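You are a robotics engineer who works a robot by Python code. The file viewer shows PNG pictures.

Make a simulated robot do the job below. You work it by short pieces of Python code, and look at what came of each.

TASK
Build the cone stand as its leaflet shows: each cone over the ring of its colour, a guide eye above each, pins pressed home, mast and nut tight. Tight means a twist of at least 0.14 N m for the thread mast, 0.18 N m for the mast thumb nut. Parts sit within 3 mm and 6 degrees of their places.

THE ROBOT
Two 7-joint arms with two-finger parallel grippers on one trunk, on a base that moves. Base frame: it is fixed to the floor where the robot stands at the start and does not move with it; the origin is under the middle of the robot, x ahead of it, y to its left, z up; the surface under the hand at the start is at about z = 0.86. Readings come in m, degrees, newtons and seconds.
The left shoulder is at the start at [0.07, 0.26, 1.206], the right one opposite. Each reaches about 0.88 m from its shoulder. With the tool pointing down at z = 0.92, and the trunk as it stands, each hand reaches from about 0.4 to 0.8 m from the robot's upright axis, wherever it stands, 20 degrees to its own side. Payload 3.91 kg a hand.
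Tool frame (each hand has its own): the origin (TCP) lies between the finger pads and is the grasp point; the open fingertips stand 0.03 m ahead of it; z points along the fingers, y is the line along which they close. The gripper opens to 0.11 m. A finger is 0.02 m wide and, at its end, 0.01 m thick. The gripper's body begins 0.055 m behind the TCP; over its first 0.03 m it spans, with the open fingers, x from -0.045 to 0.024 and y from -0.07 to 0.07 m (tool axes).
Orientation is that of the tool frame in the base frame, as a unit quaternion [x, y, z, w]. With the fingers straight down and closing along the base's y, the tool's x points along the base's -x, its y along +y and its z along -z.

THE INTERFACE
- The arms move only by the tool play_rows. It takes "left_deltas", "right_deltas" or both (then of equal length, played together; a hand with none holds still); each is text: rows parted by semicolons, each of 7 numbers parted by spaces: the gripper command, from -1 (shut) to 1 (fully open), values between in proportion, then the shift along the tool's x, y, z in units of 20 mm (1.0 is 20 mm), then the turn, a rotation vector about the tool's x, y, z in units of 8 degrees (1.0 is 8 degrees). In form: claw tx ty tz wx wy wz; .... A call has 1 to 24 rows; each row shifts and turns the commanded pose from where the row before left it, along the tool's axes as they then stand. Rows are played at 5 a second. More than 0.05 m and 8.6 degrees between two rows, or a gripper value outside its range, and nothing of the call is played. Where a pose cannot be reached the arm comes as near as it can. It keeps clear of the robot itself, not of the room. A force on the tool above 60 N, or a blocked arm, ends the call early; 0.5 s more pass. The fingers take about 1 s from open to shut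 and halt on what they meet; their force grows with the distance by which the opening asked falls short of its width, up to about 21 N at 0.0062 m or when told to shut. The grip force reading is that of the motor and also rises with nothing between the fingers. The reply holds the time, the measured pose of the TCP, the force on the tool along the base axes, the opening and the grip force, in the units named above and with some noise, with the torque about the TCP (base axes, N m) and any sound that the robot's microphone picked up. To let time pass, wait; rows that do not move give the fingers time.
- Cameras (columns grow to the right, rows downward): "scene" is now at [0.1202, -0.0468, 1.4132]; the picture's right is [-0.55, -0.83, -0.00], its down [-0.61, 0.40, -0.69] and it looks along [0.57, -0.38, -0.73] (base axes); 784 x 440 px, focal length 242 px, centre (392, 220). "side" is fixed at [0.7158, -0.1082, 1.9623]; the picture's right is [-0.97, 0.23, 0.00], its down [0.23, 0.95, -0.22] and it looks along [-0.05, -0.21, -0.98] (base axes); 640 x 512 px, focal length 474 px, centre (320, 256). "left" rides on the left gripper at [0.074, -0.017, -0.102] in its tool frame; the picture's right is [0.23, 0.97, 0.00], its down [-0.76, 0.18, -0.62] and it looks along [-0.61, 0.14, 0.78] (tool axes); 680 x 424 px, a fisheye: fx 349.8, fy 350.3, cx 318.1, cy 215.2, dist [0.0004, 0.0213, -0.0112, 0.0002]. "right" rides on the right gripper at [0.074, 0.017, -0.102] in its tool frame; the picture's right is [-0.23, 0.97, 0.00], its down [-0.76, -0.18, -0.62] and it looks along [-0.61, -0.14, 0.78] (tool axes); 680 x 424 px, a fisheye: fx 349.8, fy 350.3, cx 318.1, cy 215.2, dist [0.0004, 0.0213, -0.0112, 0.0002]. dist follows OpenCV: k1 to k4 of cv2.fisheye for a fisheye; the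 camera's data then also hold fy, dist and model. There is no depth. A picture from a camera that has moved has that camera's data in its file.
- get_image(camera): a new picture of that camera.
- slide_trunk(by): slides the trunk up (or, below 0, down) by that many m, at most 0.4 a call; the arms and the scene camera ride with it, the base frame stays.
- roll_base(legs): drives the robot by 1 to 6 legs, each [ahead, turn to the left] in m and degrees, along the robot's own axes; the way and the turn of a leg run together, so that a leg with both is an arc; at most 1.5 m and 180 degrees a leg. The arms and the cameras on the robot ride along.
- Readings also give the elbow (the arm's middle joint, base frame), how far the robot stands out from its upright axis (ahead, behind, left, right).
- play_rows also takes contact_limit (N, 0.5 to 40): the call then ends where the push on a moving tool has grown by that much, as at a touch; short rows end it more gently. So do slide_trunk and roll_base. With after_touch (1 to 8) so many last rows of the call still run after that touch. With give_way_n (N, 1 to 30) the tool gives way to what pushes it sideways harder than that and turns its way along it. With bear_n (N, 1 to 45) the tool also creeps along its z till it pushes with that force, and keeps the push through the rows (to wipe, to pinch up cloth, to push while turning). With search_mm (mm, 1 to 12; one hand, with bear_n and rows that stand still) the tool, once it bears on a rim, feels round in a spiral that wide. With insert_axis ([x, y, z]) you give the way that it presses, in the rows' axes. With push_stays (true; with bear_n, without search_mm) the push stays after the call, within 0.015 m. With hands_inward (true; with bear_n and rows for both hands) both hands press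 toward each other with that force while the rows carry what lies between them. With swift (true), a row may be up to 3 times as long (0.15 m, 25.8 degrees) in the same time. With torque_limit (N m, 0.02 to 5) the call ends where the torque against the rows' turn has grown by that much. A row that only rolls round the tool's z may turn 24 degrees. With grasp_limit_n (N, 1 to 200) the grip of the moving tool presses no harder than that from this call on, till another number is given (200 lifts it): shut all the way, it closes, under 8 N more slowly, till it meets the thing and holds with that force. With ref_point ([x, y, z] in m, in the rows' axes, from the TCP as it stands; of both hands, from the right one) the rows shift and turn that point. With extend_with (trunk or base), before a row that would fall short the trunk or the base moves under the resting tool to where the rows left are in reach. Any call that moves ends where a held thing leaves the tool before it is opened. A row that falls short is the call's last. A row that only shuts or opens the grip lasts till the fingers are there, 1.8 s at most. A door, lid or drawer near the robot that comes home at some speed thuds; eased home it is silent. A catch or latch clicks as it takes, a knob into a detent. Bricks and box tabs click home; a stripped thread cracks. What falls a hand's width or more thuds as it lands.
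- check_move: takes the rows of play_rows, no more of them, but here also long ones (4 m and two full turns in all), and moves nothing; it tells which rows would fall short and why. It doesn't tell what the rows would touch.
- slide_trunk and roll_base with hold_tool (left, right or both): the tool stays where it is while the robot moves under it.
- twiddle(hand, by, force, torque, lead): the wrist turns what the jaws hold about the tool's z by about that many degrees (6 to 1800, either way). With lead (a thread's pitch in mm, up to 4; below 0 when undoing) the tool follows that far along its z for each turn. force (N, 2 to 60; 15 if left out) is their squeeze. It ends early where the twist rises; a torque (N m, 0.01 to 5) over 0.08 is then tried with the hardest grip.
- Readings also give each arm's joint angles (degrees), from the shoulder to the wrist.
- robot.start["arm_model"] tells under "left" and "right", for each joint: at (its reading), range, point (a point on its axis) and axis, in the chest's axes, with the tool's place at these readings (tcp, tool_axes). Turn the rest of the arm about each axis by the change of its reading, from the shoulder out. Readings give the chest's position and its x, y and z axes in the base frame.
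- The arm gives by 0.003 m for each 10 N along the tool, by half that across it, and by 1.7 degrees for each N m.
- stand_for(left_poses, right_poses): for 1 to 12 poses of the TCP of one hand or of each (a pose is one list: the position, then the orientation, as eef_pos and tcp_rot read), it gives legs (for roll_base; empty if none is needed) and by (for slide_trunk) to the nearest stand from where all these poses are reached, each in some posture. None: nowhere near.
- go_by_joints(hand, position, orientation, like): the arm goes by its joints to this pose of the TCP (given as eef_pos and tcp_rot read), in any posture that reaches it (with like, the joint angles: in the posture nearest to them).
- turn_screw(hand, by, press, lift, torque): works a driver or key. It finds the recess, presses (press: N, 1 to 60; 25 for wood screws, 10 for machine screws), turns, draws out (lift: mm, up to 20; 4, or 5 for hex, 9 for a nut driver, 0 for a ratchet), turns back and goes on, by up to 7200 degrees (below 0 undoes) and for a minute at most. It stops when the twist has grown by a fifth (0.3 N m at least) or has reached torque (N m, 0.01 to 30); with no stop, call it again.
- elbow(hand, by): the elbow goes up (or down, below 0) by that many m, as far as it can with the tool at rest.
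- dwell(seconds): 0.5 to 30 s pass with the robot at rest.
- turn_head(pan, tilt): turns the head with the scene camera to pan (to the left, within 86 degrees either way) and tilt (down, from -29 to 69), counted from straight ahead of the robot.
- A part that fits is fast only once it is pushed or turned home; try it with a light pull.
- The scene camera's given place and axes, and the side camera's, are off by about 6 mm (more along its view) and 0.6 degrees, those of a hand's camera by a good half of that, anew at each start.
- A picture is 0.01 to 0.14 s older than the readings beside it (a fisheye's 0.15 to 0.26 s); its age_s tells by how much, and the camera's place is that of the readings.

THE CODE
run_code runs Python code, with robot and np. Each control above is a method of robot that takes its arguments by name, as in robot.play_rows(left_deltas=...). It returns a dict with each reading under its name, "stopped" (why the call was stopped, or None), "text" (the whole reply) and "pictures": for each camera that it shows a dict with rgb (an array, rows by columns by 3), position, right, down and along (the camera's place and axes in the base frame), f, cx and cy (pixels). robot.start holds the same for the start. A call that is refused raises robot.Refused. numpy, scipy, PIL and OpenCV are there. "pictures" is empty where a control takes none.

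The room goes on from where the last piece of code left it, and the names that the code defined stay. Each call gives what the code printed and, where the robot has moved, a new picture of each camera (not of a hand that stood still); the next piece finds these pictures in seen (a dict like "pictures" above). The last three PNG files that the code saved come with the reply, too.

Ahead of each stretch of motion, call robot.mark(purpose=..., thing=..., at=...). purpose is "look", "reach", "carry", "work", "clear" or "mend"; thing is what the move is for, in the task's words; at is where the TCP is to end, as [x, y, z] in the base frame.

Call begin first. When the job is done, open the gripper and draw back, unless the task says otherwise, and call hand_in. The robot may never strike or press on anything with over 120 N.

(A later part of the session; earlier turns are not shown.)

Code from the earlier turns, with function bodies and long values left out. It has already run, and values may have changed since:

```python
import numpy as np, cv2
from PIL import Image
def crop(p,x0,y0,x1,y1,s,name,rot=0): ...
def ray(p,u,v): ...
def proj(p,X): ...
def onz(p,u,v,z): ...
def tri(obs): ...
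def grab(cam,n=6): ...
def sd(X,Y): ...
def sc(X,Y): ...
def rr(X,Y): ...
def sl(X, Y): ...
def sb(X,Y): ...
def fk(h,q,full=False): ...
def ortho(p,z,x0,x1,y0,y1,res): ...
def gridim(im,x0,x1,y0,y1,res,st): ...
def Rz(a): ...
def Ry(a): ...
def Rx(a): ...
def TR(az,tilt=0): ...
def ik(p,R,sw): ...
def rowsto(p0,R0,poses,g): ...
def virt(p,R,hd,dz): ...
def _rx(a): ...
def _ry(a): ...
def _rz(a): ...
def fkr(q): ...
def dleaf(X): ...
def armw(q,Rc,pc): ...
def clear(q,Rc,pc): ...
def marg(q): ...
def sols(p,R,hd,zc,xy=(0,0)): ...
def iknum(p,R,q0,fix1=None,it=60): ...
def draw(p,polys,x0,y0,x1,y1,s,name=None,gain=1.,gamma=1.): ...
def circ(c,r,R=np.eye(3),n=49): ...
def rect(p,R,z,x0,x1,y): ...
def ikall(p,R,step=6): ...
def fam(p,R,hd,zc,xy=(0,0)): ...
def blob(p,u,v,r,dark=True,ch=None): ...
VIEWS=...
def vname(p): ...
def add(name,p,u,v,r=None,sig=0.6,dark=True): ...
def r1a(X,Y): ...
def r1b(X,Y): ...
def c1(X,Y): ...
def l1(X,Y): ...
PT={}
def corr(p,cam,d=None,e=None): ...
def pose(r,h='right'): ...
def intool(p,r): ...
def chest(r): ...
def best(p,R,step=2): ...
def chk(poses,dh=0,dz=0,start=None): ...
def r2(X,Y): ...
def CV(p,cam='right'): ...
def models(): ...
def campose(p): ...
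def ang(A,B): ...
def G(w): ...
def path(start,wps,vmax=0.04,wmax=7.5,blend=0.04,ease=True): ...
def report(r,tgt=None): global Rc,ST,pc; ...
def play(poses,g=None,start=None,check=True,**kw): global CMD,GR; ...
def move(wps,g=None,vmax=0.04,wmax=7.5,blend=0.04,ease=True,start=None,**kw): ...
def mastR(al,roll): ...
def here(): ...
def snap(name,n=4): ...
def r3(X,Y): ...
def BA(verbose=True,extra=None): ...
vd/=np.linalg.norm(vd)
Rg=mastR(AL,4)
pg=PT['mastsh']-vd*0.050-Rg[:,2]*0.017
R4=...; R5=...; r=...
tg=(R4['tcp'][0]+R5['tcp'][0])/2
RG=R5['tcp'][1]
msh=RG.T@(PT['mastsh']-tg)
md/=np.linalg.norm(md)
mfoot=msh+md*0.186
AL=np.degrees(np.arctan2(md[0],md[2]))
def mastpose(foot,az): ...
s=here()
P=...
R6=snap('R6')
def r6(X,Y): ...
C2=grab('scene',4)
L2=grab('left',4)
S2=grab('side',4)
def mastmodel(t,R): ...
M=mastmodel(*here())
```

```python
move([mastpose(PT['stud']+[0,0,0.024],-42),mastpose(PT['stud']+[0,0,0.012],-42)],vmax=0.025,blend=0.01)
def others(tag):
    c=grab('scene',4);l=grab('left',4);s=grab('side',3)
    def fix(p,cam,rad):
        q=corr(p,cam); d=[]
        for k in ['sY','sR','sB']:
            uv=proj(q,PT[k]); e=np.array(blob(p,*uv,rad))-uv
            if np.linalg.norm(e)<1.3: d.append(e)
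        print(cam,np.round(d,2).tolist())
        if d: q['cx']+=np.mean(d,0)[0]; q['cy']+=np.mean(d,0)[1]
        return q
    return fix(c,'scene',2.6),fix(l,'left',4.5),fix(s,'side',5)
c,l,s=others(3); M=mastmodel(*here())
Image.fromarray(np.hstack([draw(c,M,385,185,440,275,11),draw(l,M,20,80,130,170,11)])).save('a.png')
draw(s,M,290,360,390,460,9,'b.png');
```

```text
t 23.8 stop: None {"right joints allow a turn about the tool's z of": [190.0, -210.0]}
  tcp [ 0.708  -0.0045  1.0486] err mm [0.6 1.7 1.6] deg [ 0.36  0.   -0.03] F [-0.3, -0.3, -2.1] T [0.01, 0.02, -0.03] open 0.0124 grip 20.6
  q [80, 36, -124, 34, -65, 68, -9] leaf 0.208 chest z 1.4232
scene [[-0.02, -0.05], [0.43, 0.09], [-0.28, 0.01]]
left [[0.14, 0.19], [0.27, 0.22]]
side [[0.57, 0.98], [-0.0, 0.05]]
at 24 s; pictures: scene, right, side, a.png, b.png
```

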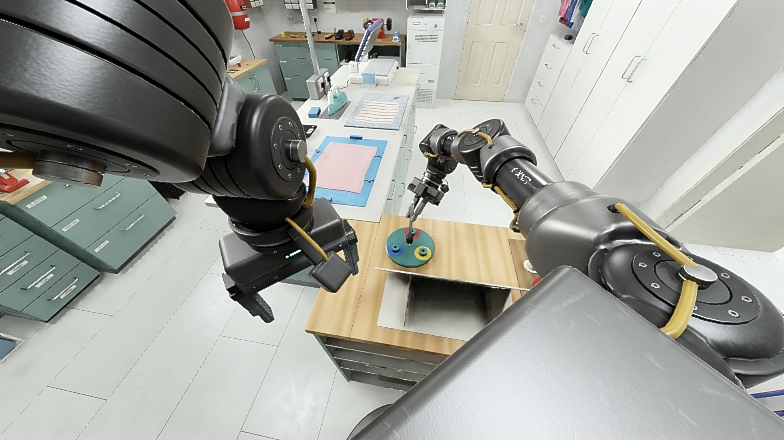

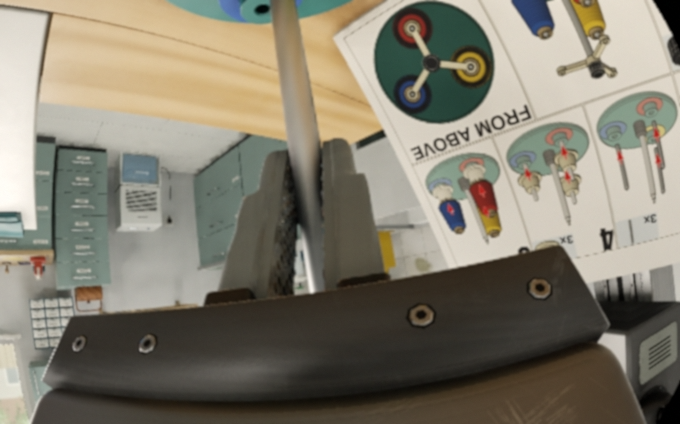

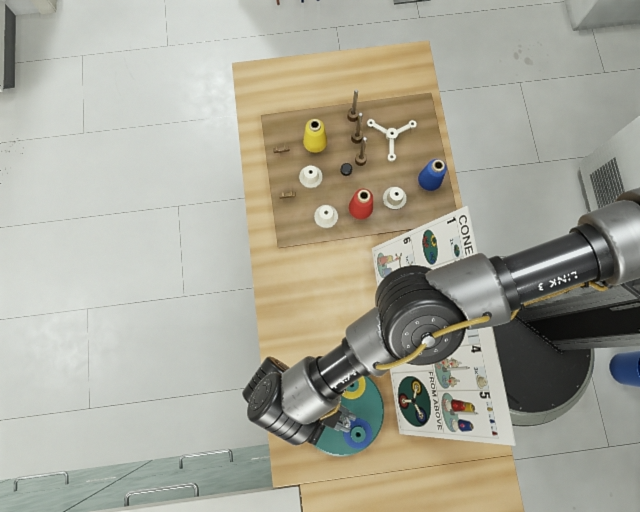

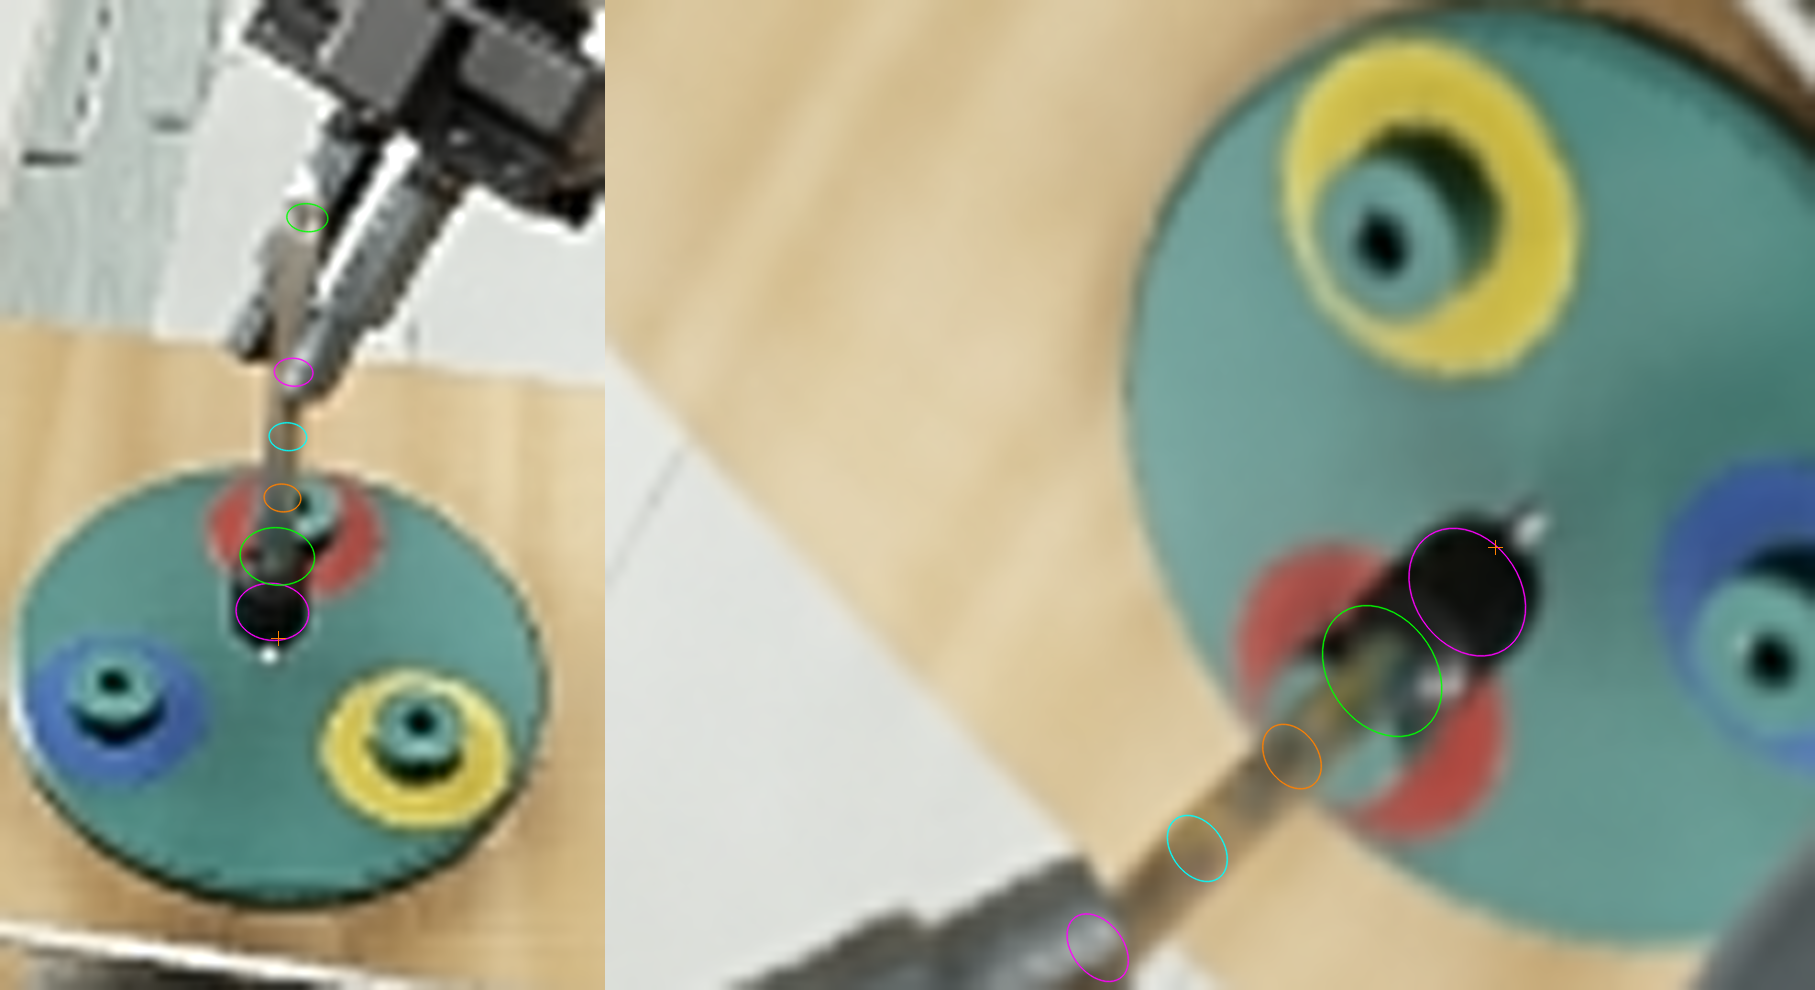

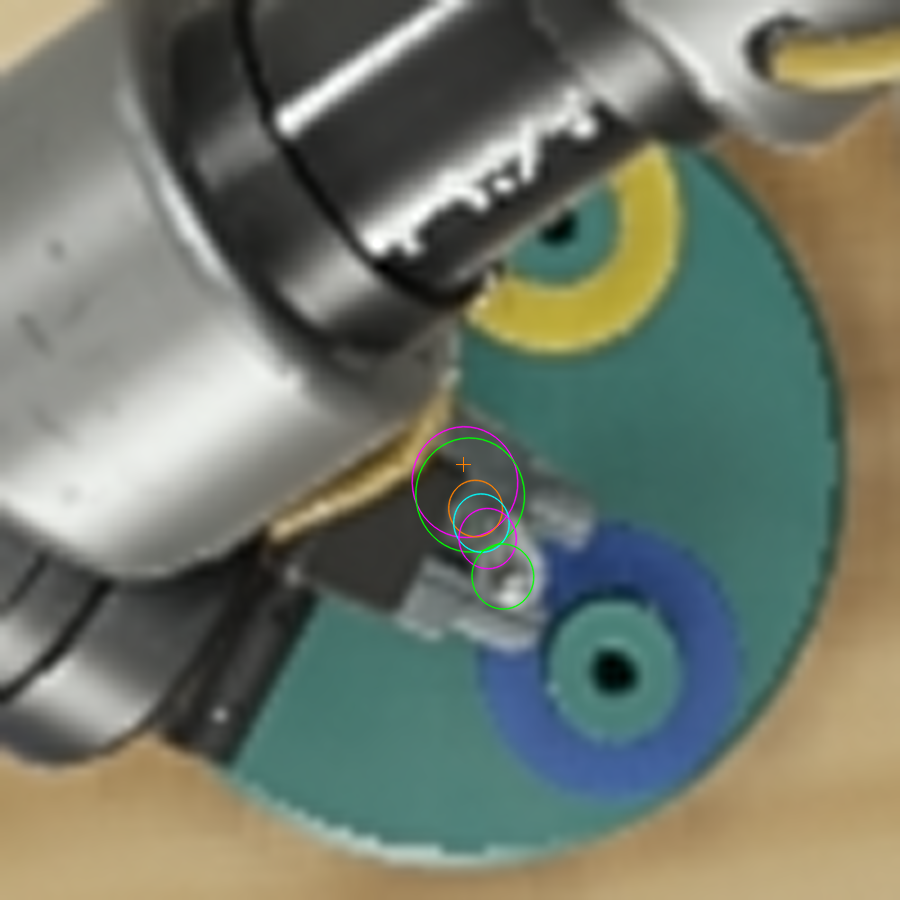

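```python
def foot():
    t,R=here(); return t+R@mfoot,R@md
print(foot())
aim=PT['stud']+[0.0006,-0.0003,0]
r=move([mastpose(aim+[0,0,0.006],-42),mastpose(aim+[0,0,-0.012],-42)],vmax=0.0022,blend=0.002,contact_limit=3,ease=False); print(r['text'][:0],foot())
c,l,s=others(3); M=mastmodel(*here())
Image.fromarray(np.hstack([draw(c,M,385,185,440,275,11),draw(l,M,20,80,130,170,11)])).save('a.png')
```

```text
(array([0.7008, 0.003 , 0.9005]), array([-0.0001,  0.0063, -1.    ]))
t 26.4 stop: stopped in row 11 (right hand): the force on the tool changed by as much as was asked; the commanded pose now lies on the row's line, as far along as the tool got {"right joints allow a turn about the tool's z of": [190.0, -210.0], 'stopped in row 11 (right hand)': "the force on the tool changed by as much as was asked; the commanded pose now lies on the row's line, as far along as the tool got"}
  tcp [ 0.7081 -0.0087  1.0288] err mm [ 0.1 -2.2  5.8] deg [ 0.02 -0.09 -0.01] F [3.4, 2.4, -2.8] T [0.05, 0.01, -0.04] open 0.0124 grip 21.1
  q [78, 35, -125, 31, -61, 70, -7] leaf 0.199 chest z 1.4227
 (array([ 0.7011, -0.0021,  0.8807]), array([ 0.0016,  0.0004, -1.    ]))
scene [[-0.19, -0.03], [-0.3, 0.48], [-0.25, -0.01]]
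left [[0.98, 0.13], [1.04, 0.04]]
side [[0.07, 0.03]]
at 26 s; pictures: scene, right, side, a.png
```

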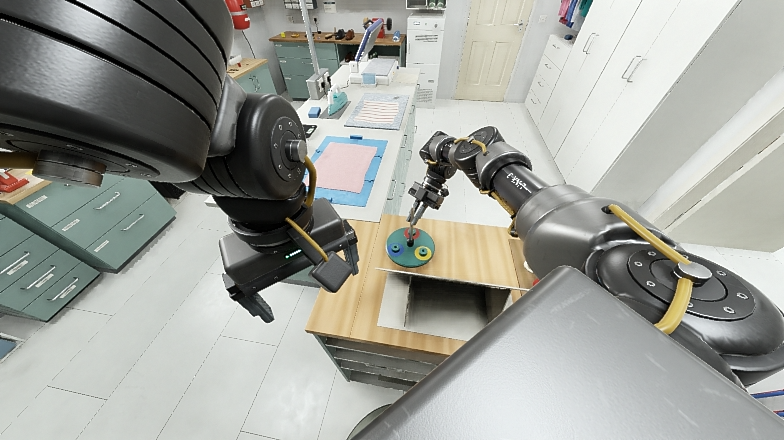

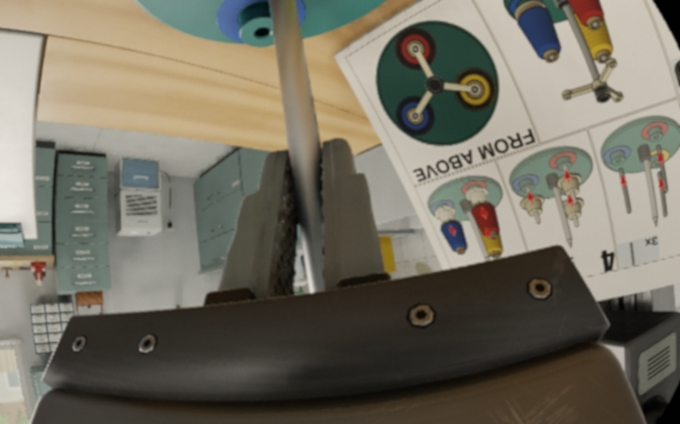

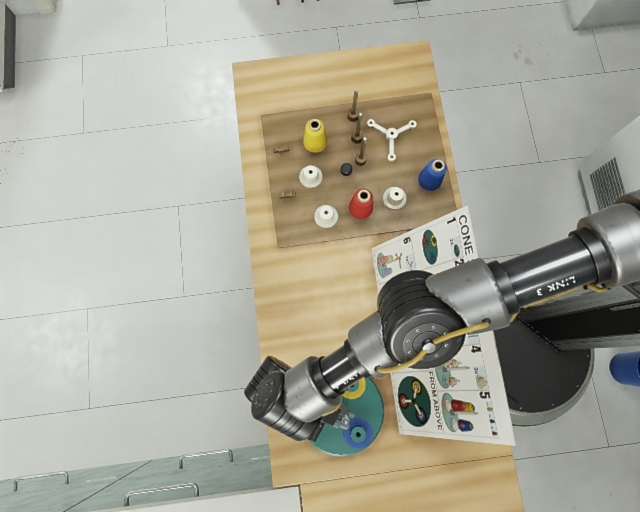

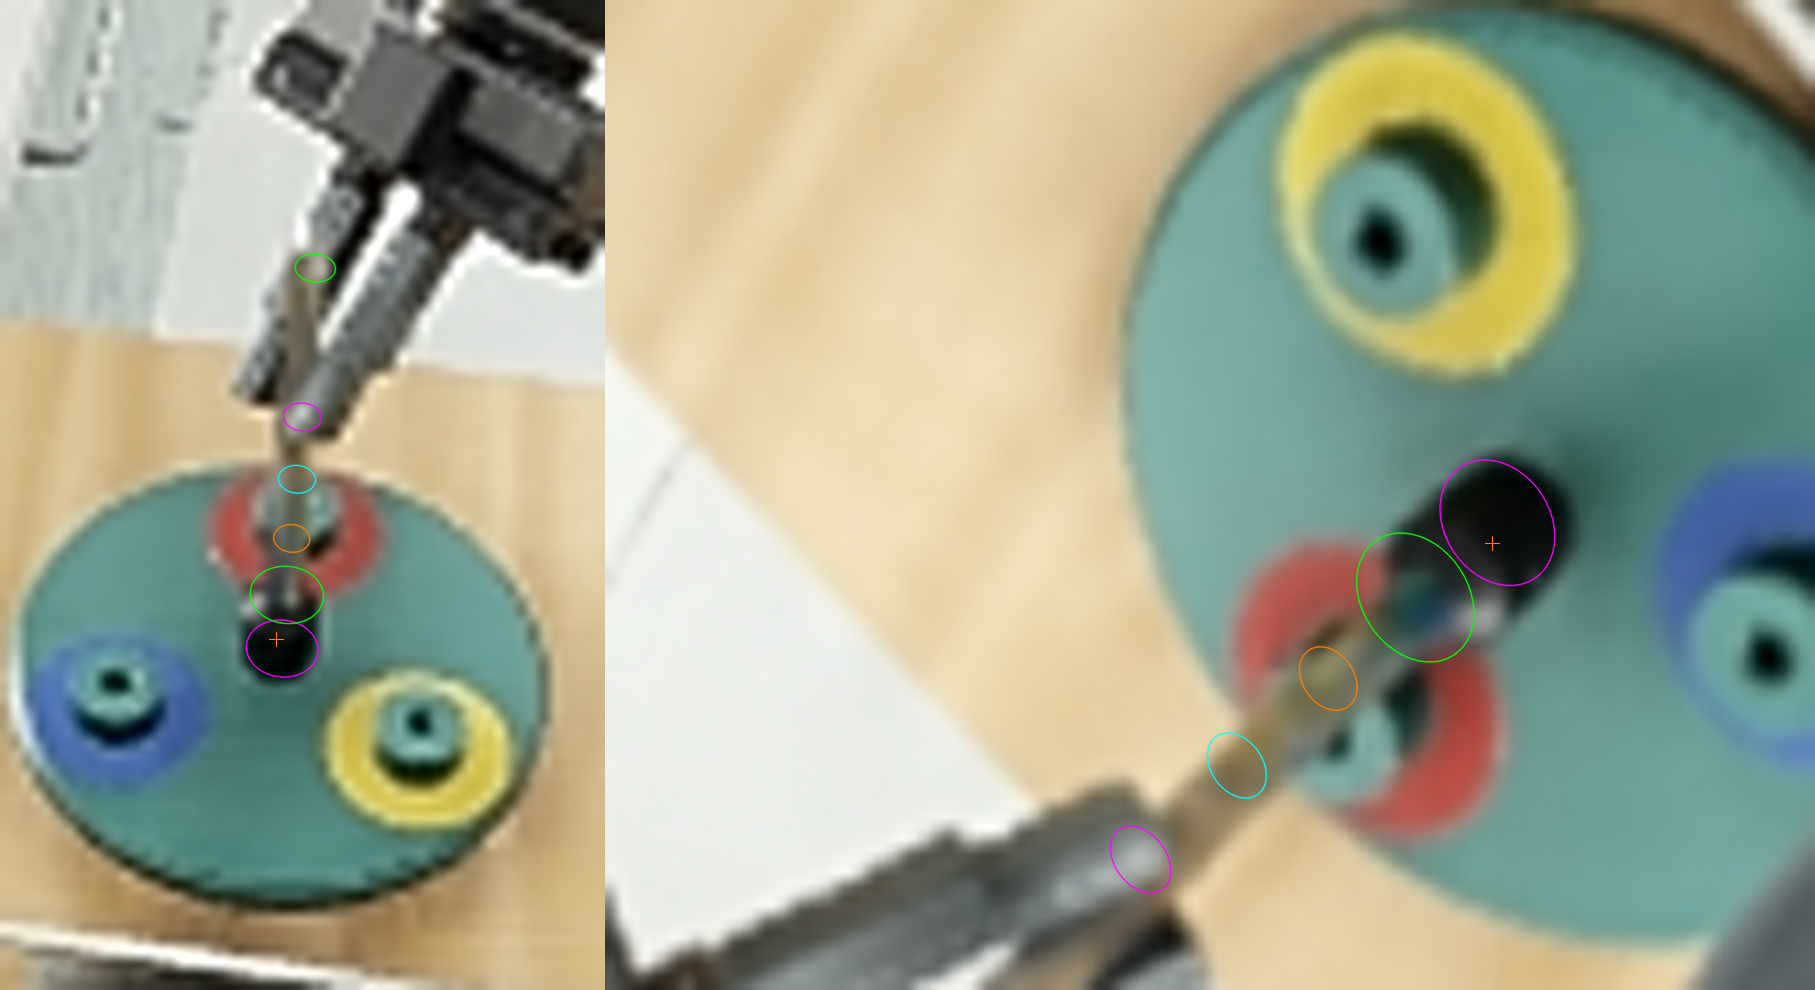

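```python
r=robot.dwell(seconds=0.5); report(r); print(foot())
```

```text
t 26.9 stop: None {'left_mean force': [0.0, -0.24, 0.08], 'right_mean force': [2.34, 3.06, -1.52]}
  tcp [ 0.7081 -0.0087  1.0288]  F [1.2, 3.4, -2.6] T [0.04, -0.01, -0.02] open 0.0124 grip 21.4
  q [78, 35, -125, 31, -61, 70, -7] leaf 0.199 chest z 1.4227
(array([ 0.7011, -0.0022,  0.8807]), array([ 0.0014,  0.0002, -1.    ]))
at 27 s; pictures: scene, side
```

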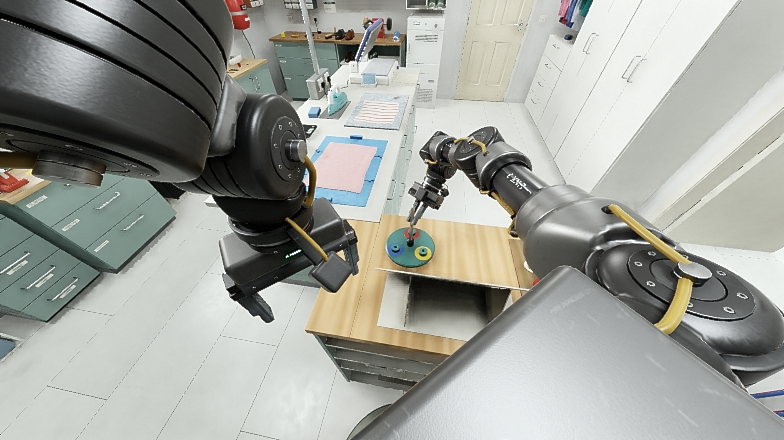

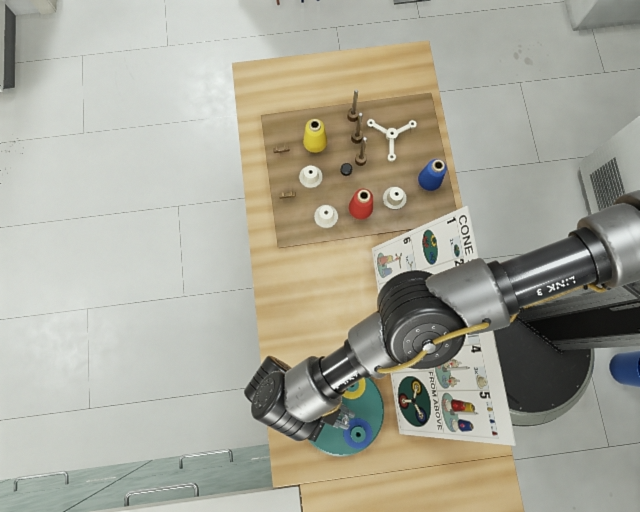

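```python
def rel(steps,g=None,**kw):
    """world shifts from the commanded pose"""
    s=here(); P=[];p=s[0].copy()
    for d in steps: p=p+np.array(d,float); P.append((p,s[1]))
    return play(P,g,s,check=False,**kw)
r=rel([[0.0004,0.0008,-0.0005]]+[[0,0,-0.0007]]*8,contact_limit=4); print(foot())
r=robot.dwell(seconds=0.5); report(r); print(foot())
```

```text
t 28.2 stop: stopped in row 4 (right hand): the force on the tool changed by as much as was asked; the commanded pose now lies on the row's line, as far along as the tool got {"right joints allow a turn about the tool's z of": [190.0, -210.0], 'stopped in row 4 (right hand)': "the force on the tool changed by as much as was asked; the commanded pose now lies on the row's line, as far along as the tool got"}
  tcp [ 0.7082 -0.0086  1.0288] err mm [-0.3 -0.7  6.1] deg [-0.06  0.03  0.02] F [-0.7, 1.1, -2.7] T [0.04, 0.06, -0.01] open 0.0124 grip 21.1
  q [78, 35, -126, 31, -61, 71, -7] leaf 0.199 chest z 1.4225
(array([ 0.7011, -0.0022,  0.8807]), array([ 0.0008, -0.0008, -1.    ]))
t 28.7 stop: None {'left_mean force': [-0.09, 0.08, -0.16], 'right_mean force': [-0.47, -0.27, -1.85]}
  tcp [ 0.7083 -0.0084  1.0288]  F [-0.5, -1.4, -2.3] T [0.02, 0.04, 0.01] open 0.0124 grip 21.1
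  q [78, 35, -126, 31, -61, 71, -6] leaf 0.199 chest z 1.4225
(array([ 0.7009, -0.0021,  0.8807]), array([-0.0007, -0.0014, -1.    ]))
at 29 s; pictures: scene, side
```

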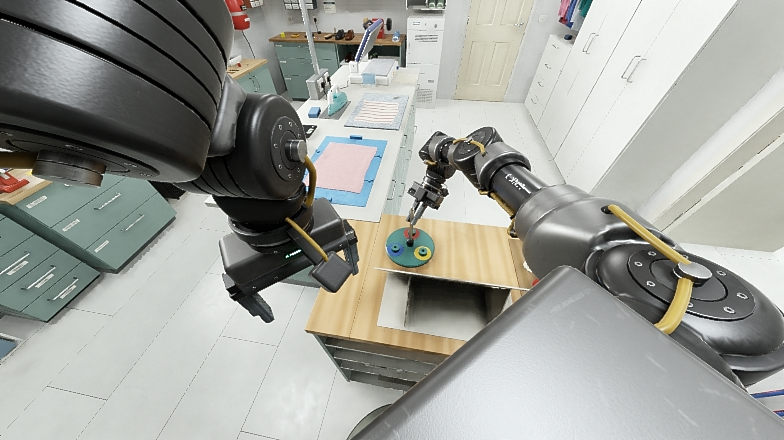

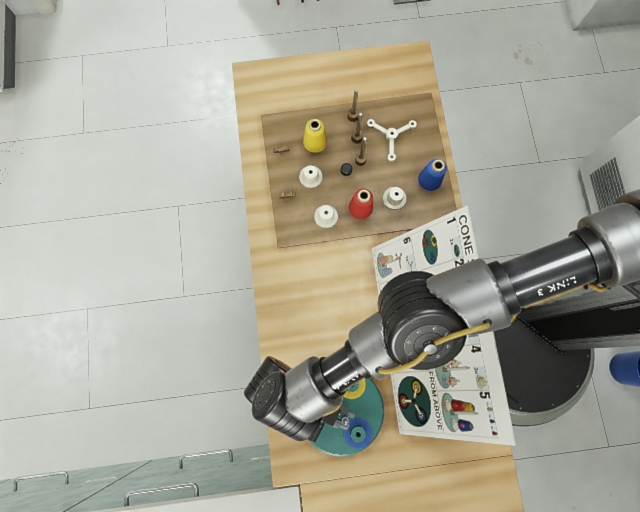

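```python
s=here(); ax=s[0]+s[1]@(mfoot-md*0.148); print(ax)
A=np.cumsum([0,3]+[6]*10+[3])
P=[(ax+Rz(-a)@(s[0]-ax)+[0,0,-0.0012-a/360*0.001],Rz(-a)@s[1]) for a in A]
robot.mark(purpose='work',thing='thread mast',at=P[-1][0].tolist())
r=play(P+[P[-1]]*2,start=s,contact_limit=14); print(foot())
c,l,s_=others(3); M=mastmodel(*here())
Image.fromarray(np.hstack([draw(c,M,385,185,440,275,11),draw(l,M,20,80,130,170,11)])).save('a.png')
```

```text
[ 0.701  -0.0019  1.0287]
t 31.8 stop: None {'left_mean force': [0.16, 0.14, 0.23], 'right_mean force': [-3.75, -1.73, 1.6], "right joints allow a turn about the tool's z of": [120.0, -240.0]}
  tcp [ 0.6962 -0.0108  1.0285] err mm [-1.9  0.4  1.1] deg [-0.02 -0.19 -0.13] F [-4.6, -2.2, 2.4] T [-0.04, 0.0, 0.09] open 0.0124 grip 20.7
  q [34, 65, -50, 93, -38, -5, 63] leaf 0.186 chest z 1.4238
(array([ 0.6994, -0.0015,  0.8804]), array([ 0.0017, -0.0004, -1.    ]))
scene [[-0.08, 0.04], [0.49, -0.25], [-0.34, -0.05]]
left [[-0.01, 0.62], [0.19, 0.62]]
side [[0.02, 0.18], [0.1, 0.02]]
at 32 s; pictures: scene, right, side, a.png
```

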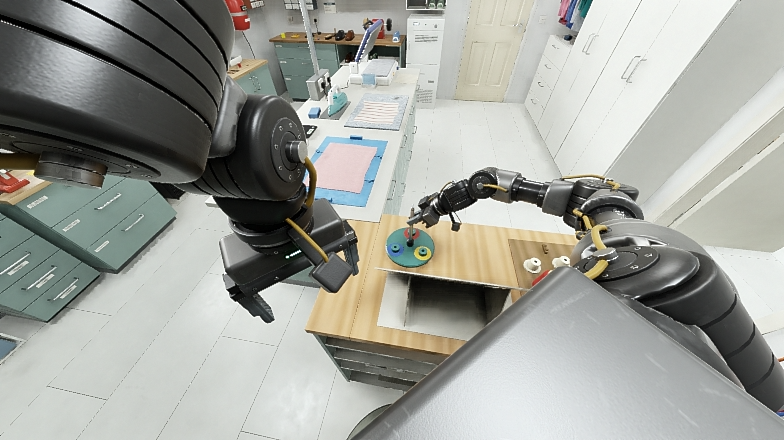

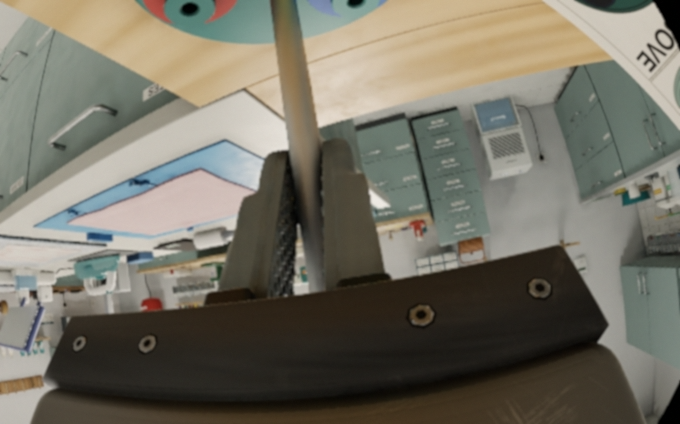

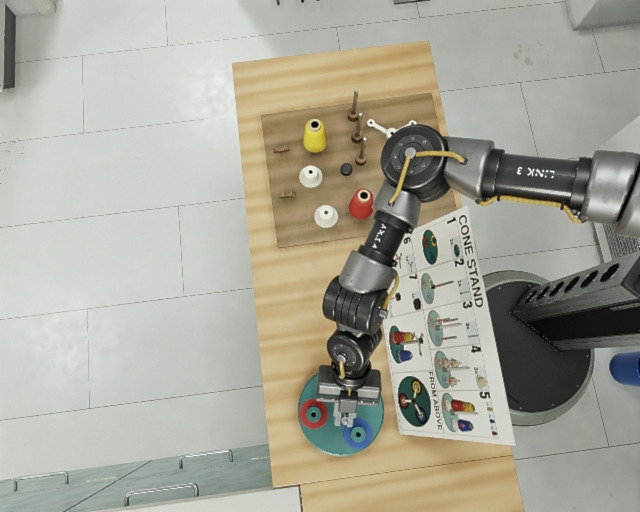

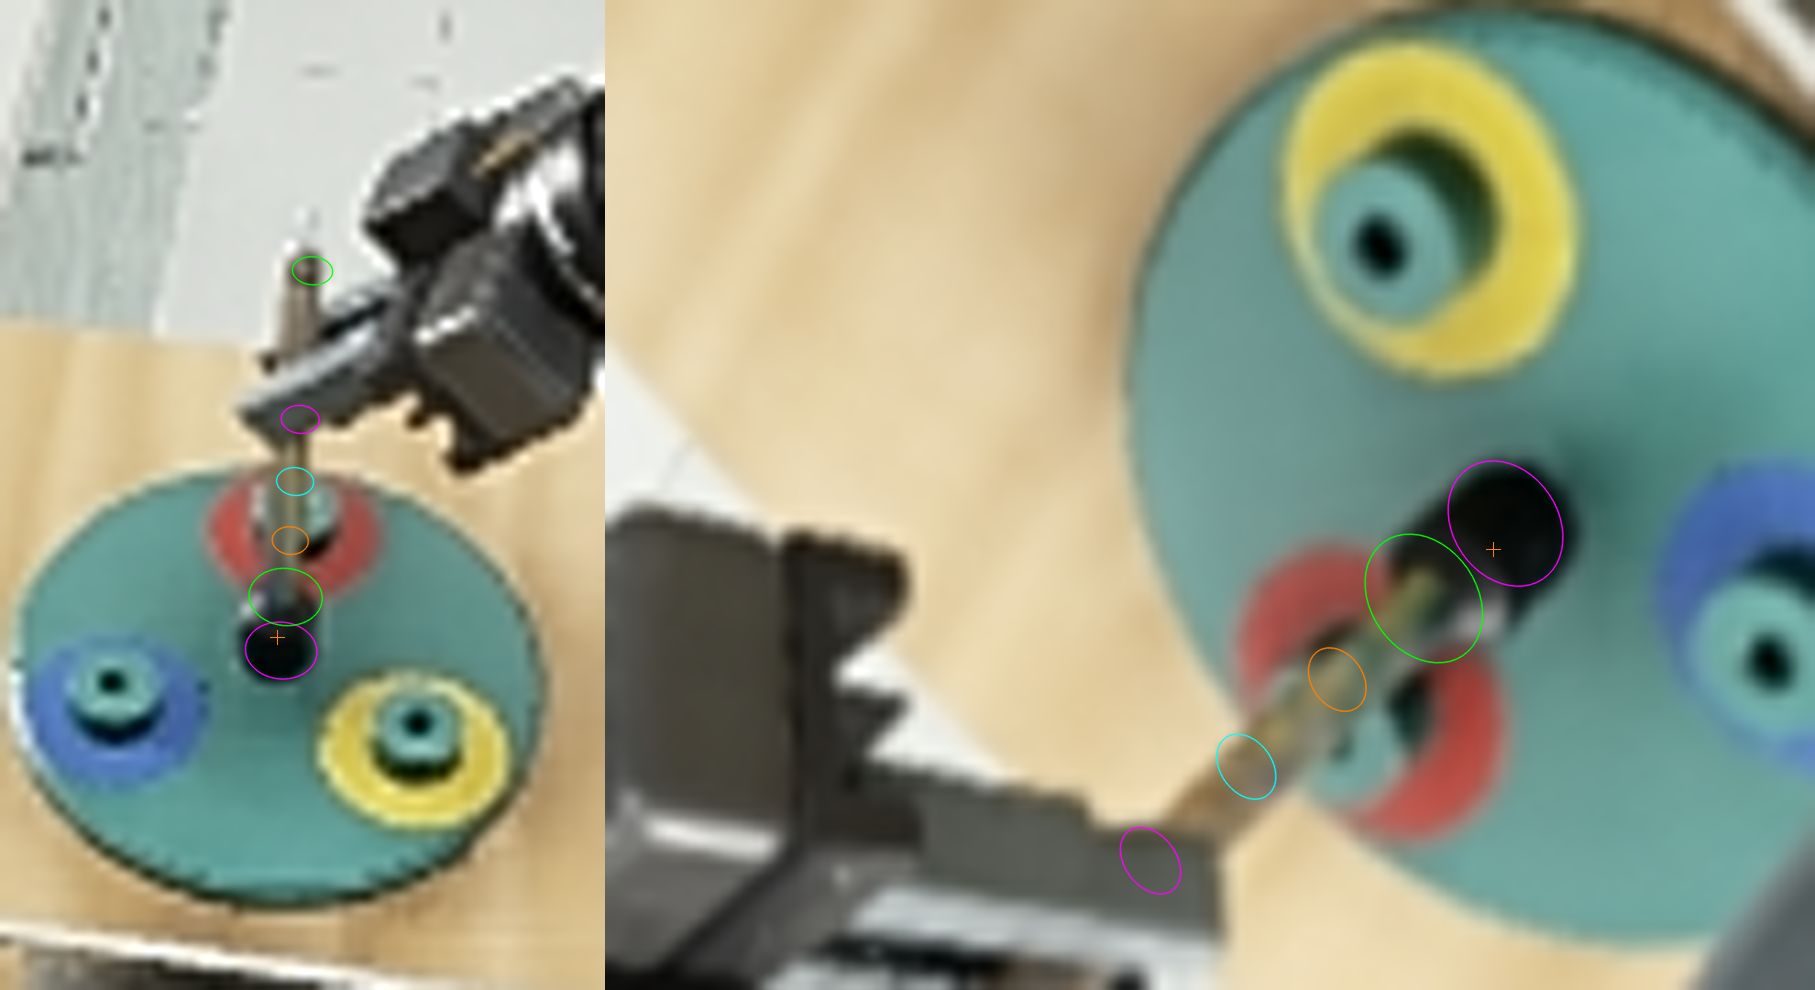

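```python
MA=np.array([0.6998,-0.0001,0])
s=here(); P=[s,s]+path(s,[(MA+[0,0,1.045],TR(-75))],wmax=7)
robot.mark(purpose='reach',thing='thread mast',at=P[-1][0].tolist())
r=play(P,g=G(0.03),start=(s[0]+[0.0006,0.0003,-0.001],s[1]))
R7=snap('R7'); draw(CV(R7),[circ(PT[k],.004) for k in ('sY','sR','sB')]+[circ(MA+[0,0,z],r_) for z,r_ in [(0.879,.0125),(.905,.0125),(.95,.006),(1.0,.006),(1.04,.006),(1.066,.006)]],130,0,480,310,3.5,'a.png');
```

```text
t 34.4 stop: None {"right joints allow a turn about the tool's z of": [120.0, -240.0]}
  tcp [ 0.7011 -0.0003  1.0442] err mm [ 1.3 -0.2 -0.8] deg [0.04 0.08 0.22] F [0.2, 0.0, -0.2] T [0.01, -0.02, 0.01] open 0.0303 grip 0.1
  q [75, 46, -85, 73, -81, -8, 48] leaf 0.199 chest z 1.4229
at 34 s; pictures: scene, right, side, a.png
```

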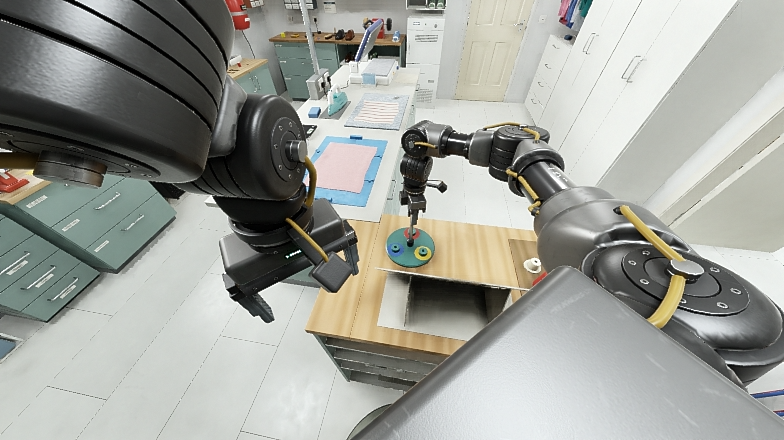

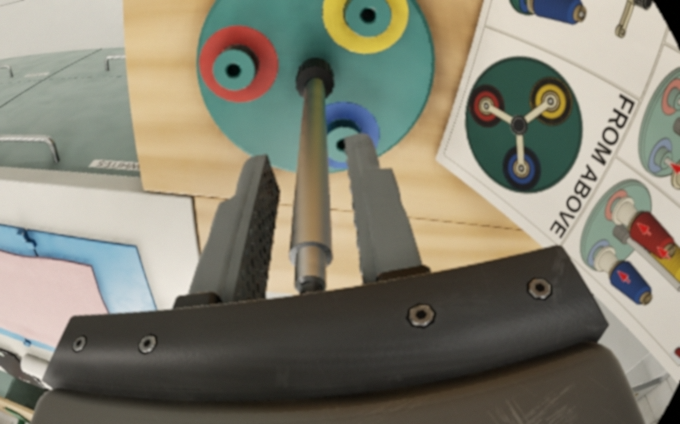

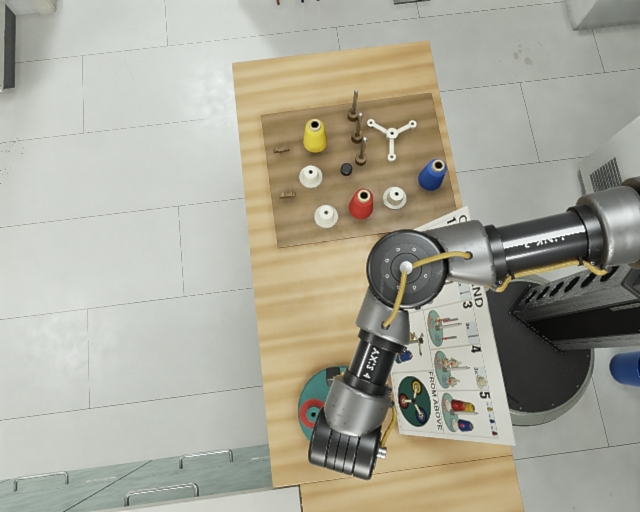

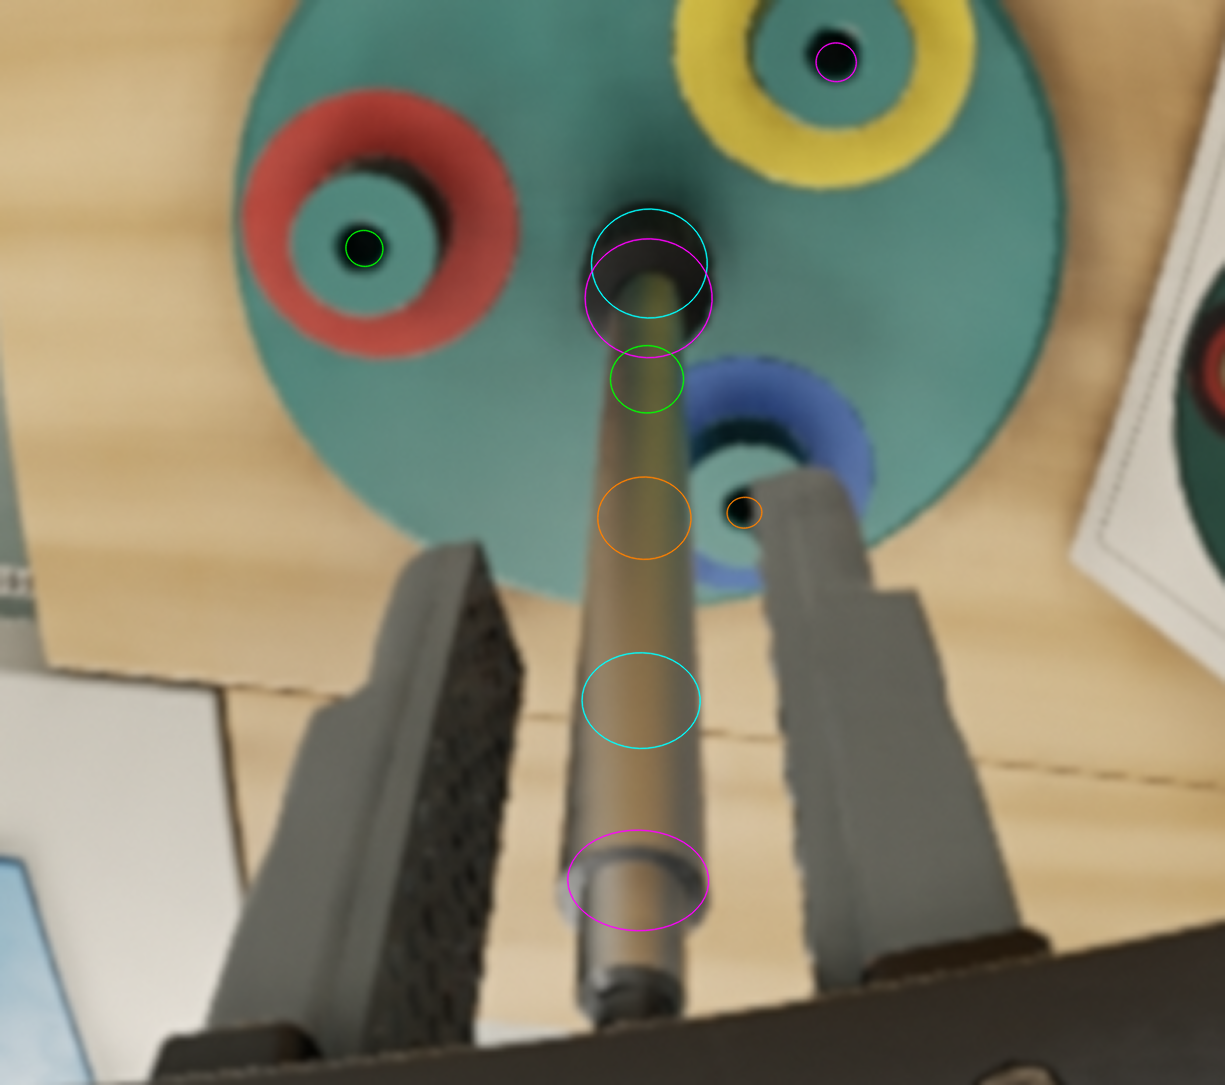

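```python
robot.mark(purpose='work',thing='thread mast',at=[0.6998,-0.0001,1.041])
r=rel([[-0.0010,0.0003,0],[0,0,0]],g=G(0.02))
r=robot.twiddle(hand='right',by=720,force=15,torque=0.25,lead=1.0); report(r)
R8=snap('R8'); MM=lambda dz=0:[circ(PT[k],.004) for k in ('sY','sR','sB')]+[circ(MA+[0,0,z+dz],r_) for z,r_ in [(0.879,.0125),(.905,.0125),(.95,.006),(1.0,.006),(1.04,.006),(1.066,.006)]]
draw(CV(R8),MM(),130,0,480,310,3.5,'a.png');
```

```text
t 35.3 stop: None {"right joints allow a turn about the tool's z of": [120.0, -240.0]}
  tcp [0.7001 0.0003 1.044 ] err mm [-0.   0.4 -0.2] deg [ 0.08 -0.02  0.04] F [-0.6, -0.1, -0.3] T [0.01, 0.0, -0.01] open 0.0203 grip 0.0
  q [75, 45, -85, 73, -81, -8, 48] leaf 0.198 chest z 1.4229
t 66.2 stop: None {'left_mean force': [0.54, -0.07, -0.38], 'right_mean force': [-0.81, 0.17, -1.31], 'fingers rolled': 720.0, 'strokes': 6}
  tcp [ 0.7011 -0.0012  1.0437]  F [0.7, 0.8, -0.4] T [-0.01, 0.01, 0.02] open 0.0217 grip 0.2
  q [72, 46, -80, 72, -83, -10, 47] leaf 0.198 chest z 1.4226
at 66 s; pictures: scene, right, side, a.png
```

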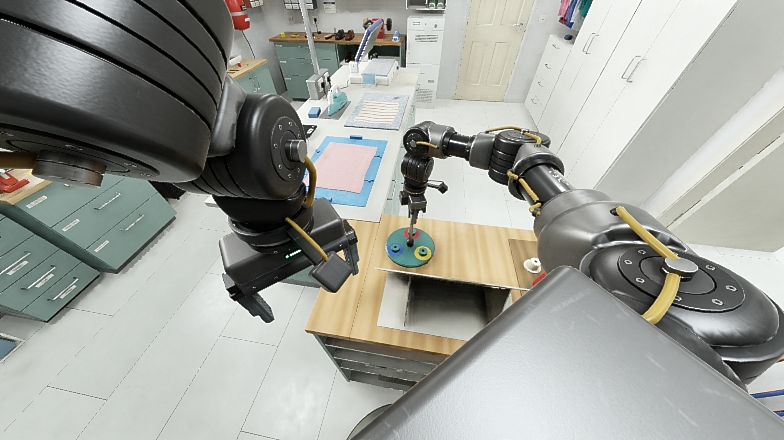

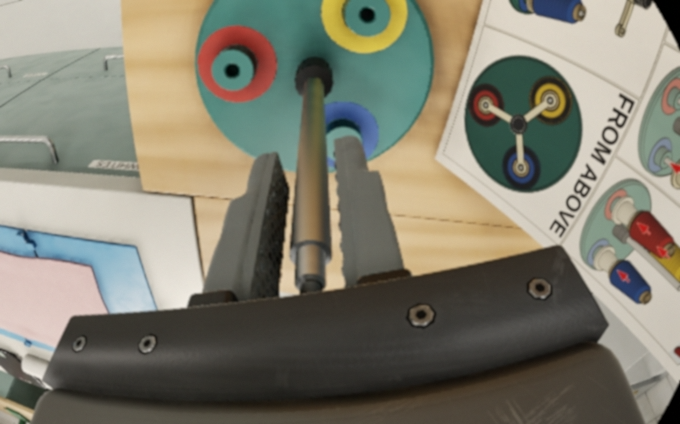

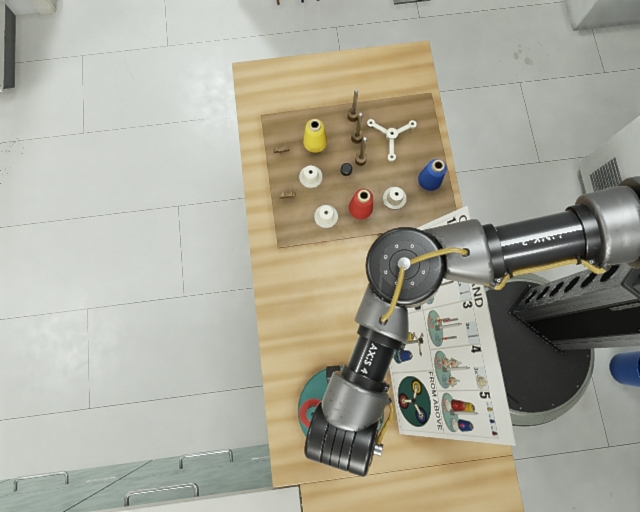

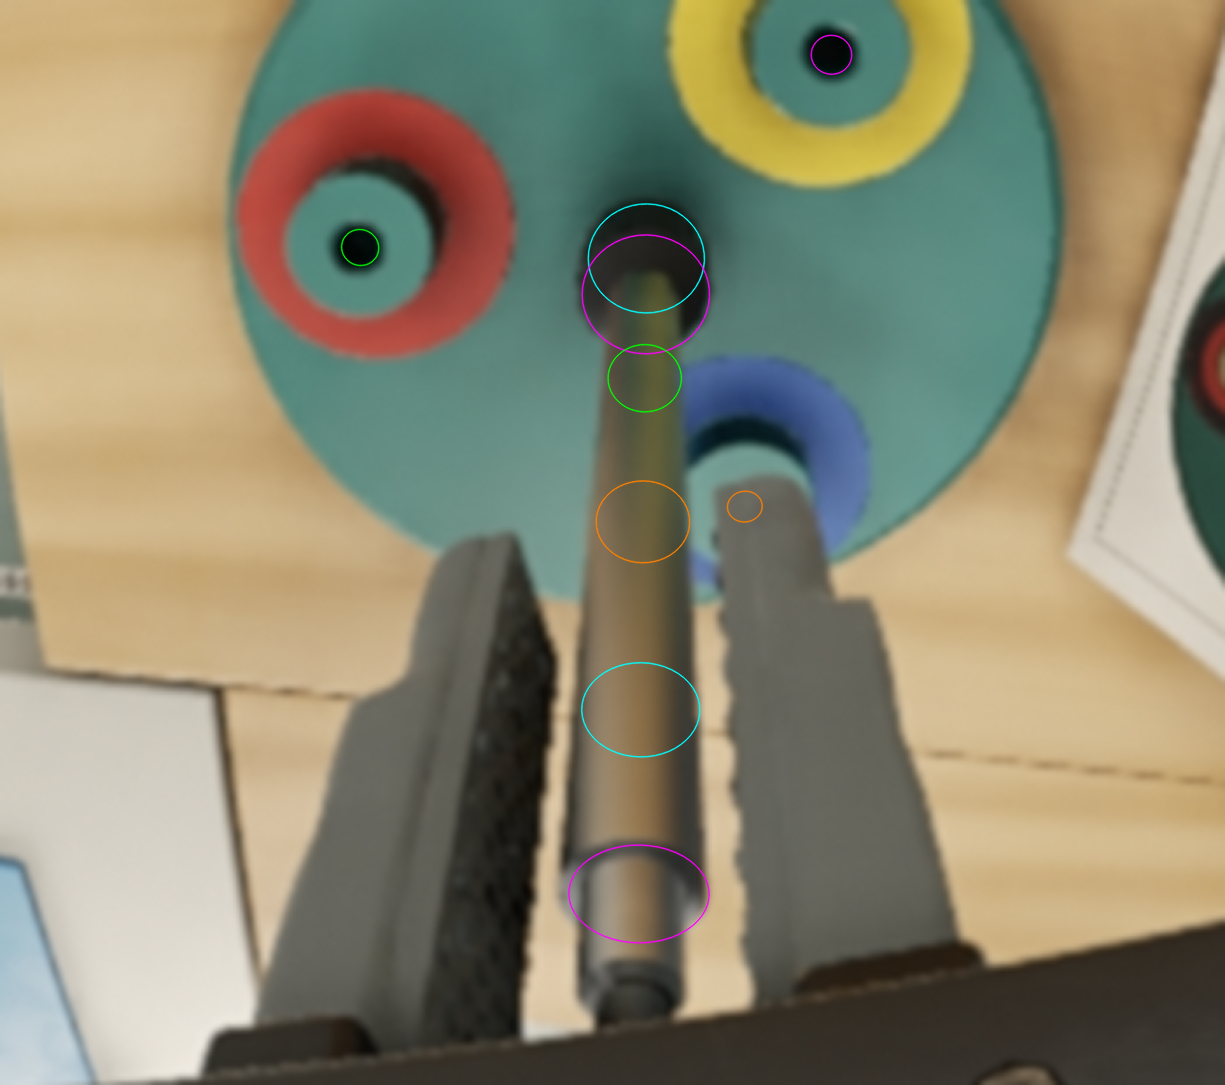

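```python
r=robot.twiddle(hand='right',by=1080,force=15,torque=0.25,lead=0.9); report(r)
R9=snap('R9')
Image.fromarray(np.hstack([draw(CV(p),[],190,0,420,310,2.7) for p in (R7,R8,R9)])).save('a.png')
```

```text
t 102.3 stop: it turns too hard, or the strokes slip, at about 0.15 N m {'left_mean force': [0.35, 0.39, 0.28], 'right_mean force': [0.15, 0.14, 0.61], 'fingers rolled': 276.0, 'strokes': 10}
  tcp [ 0.701  -0.0003  1.0407]  F [-0.1, 0.1, 0.5] T [-0.04, -0.02, 0.01] open 0.0217 grip 0.0
  q [74, 45, -83, 72, -82, -10, 137] leaf 0.199 chest z 1.4225
at 102 s; pictures: scene, right, side, a.png
```

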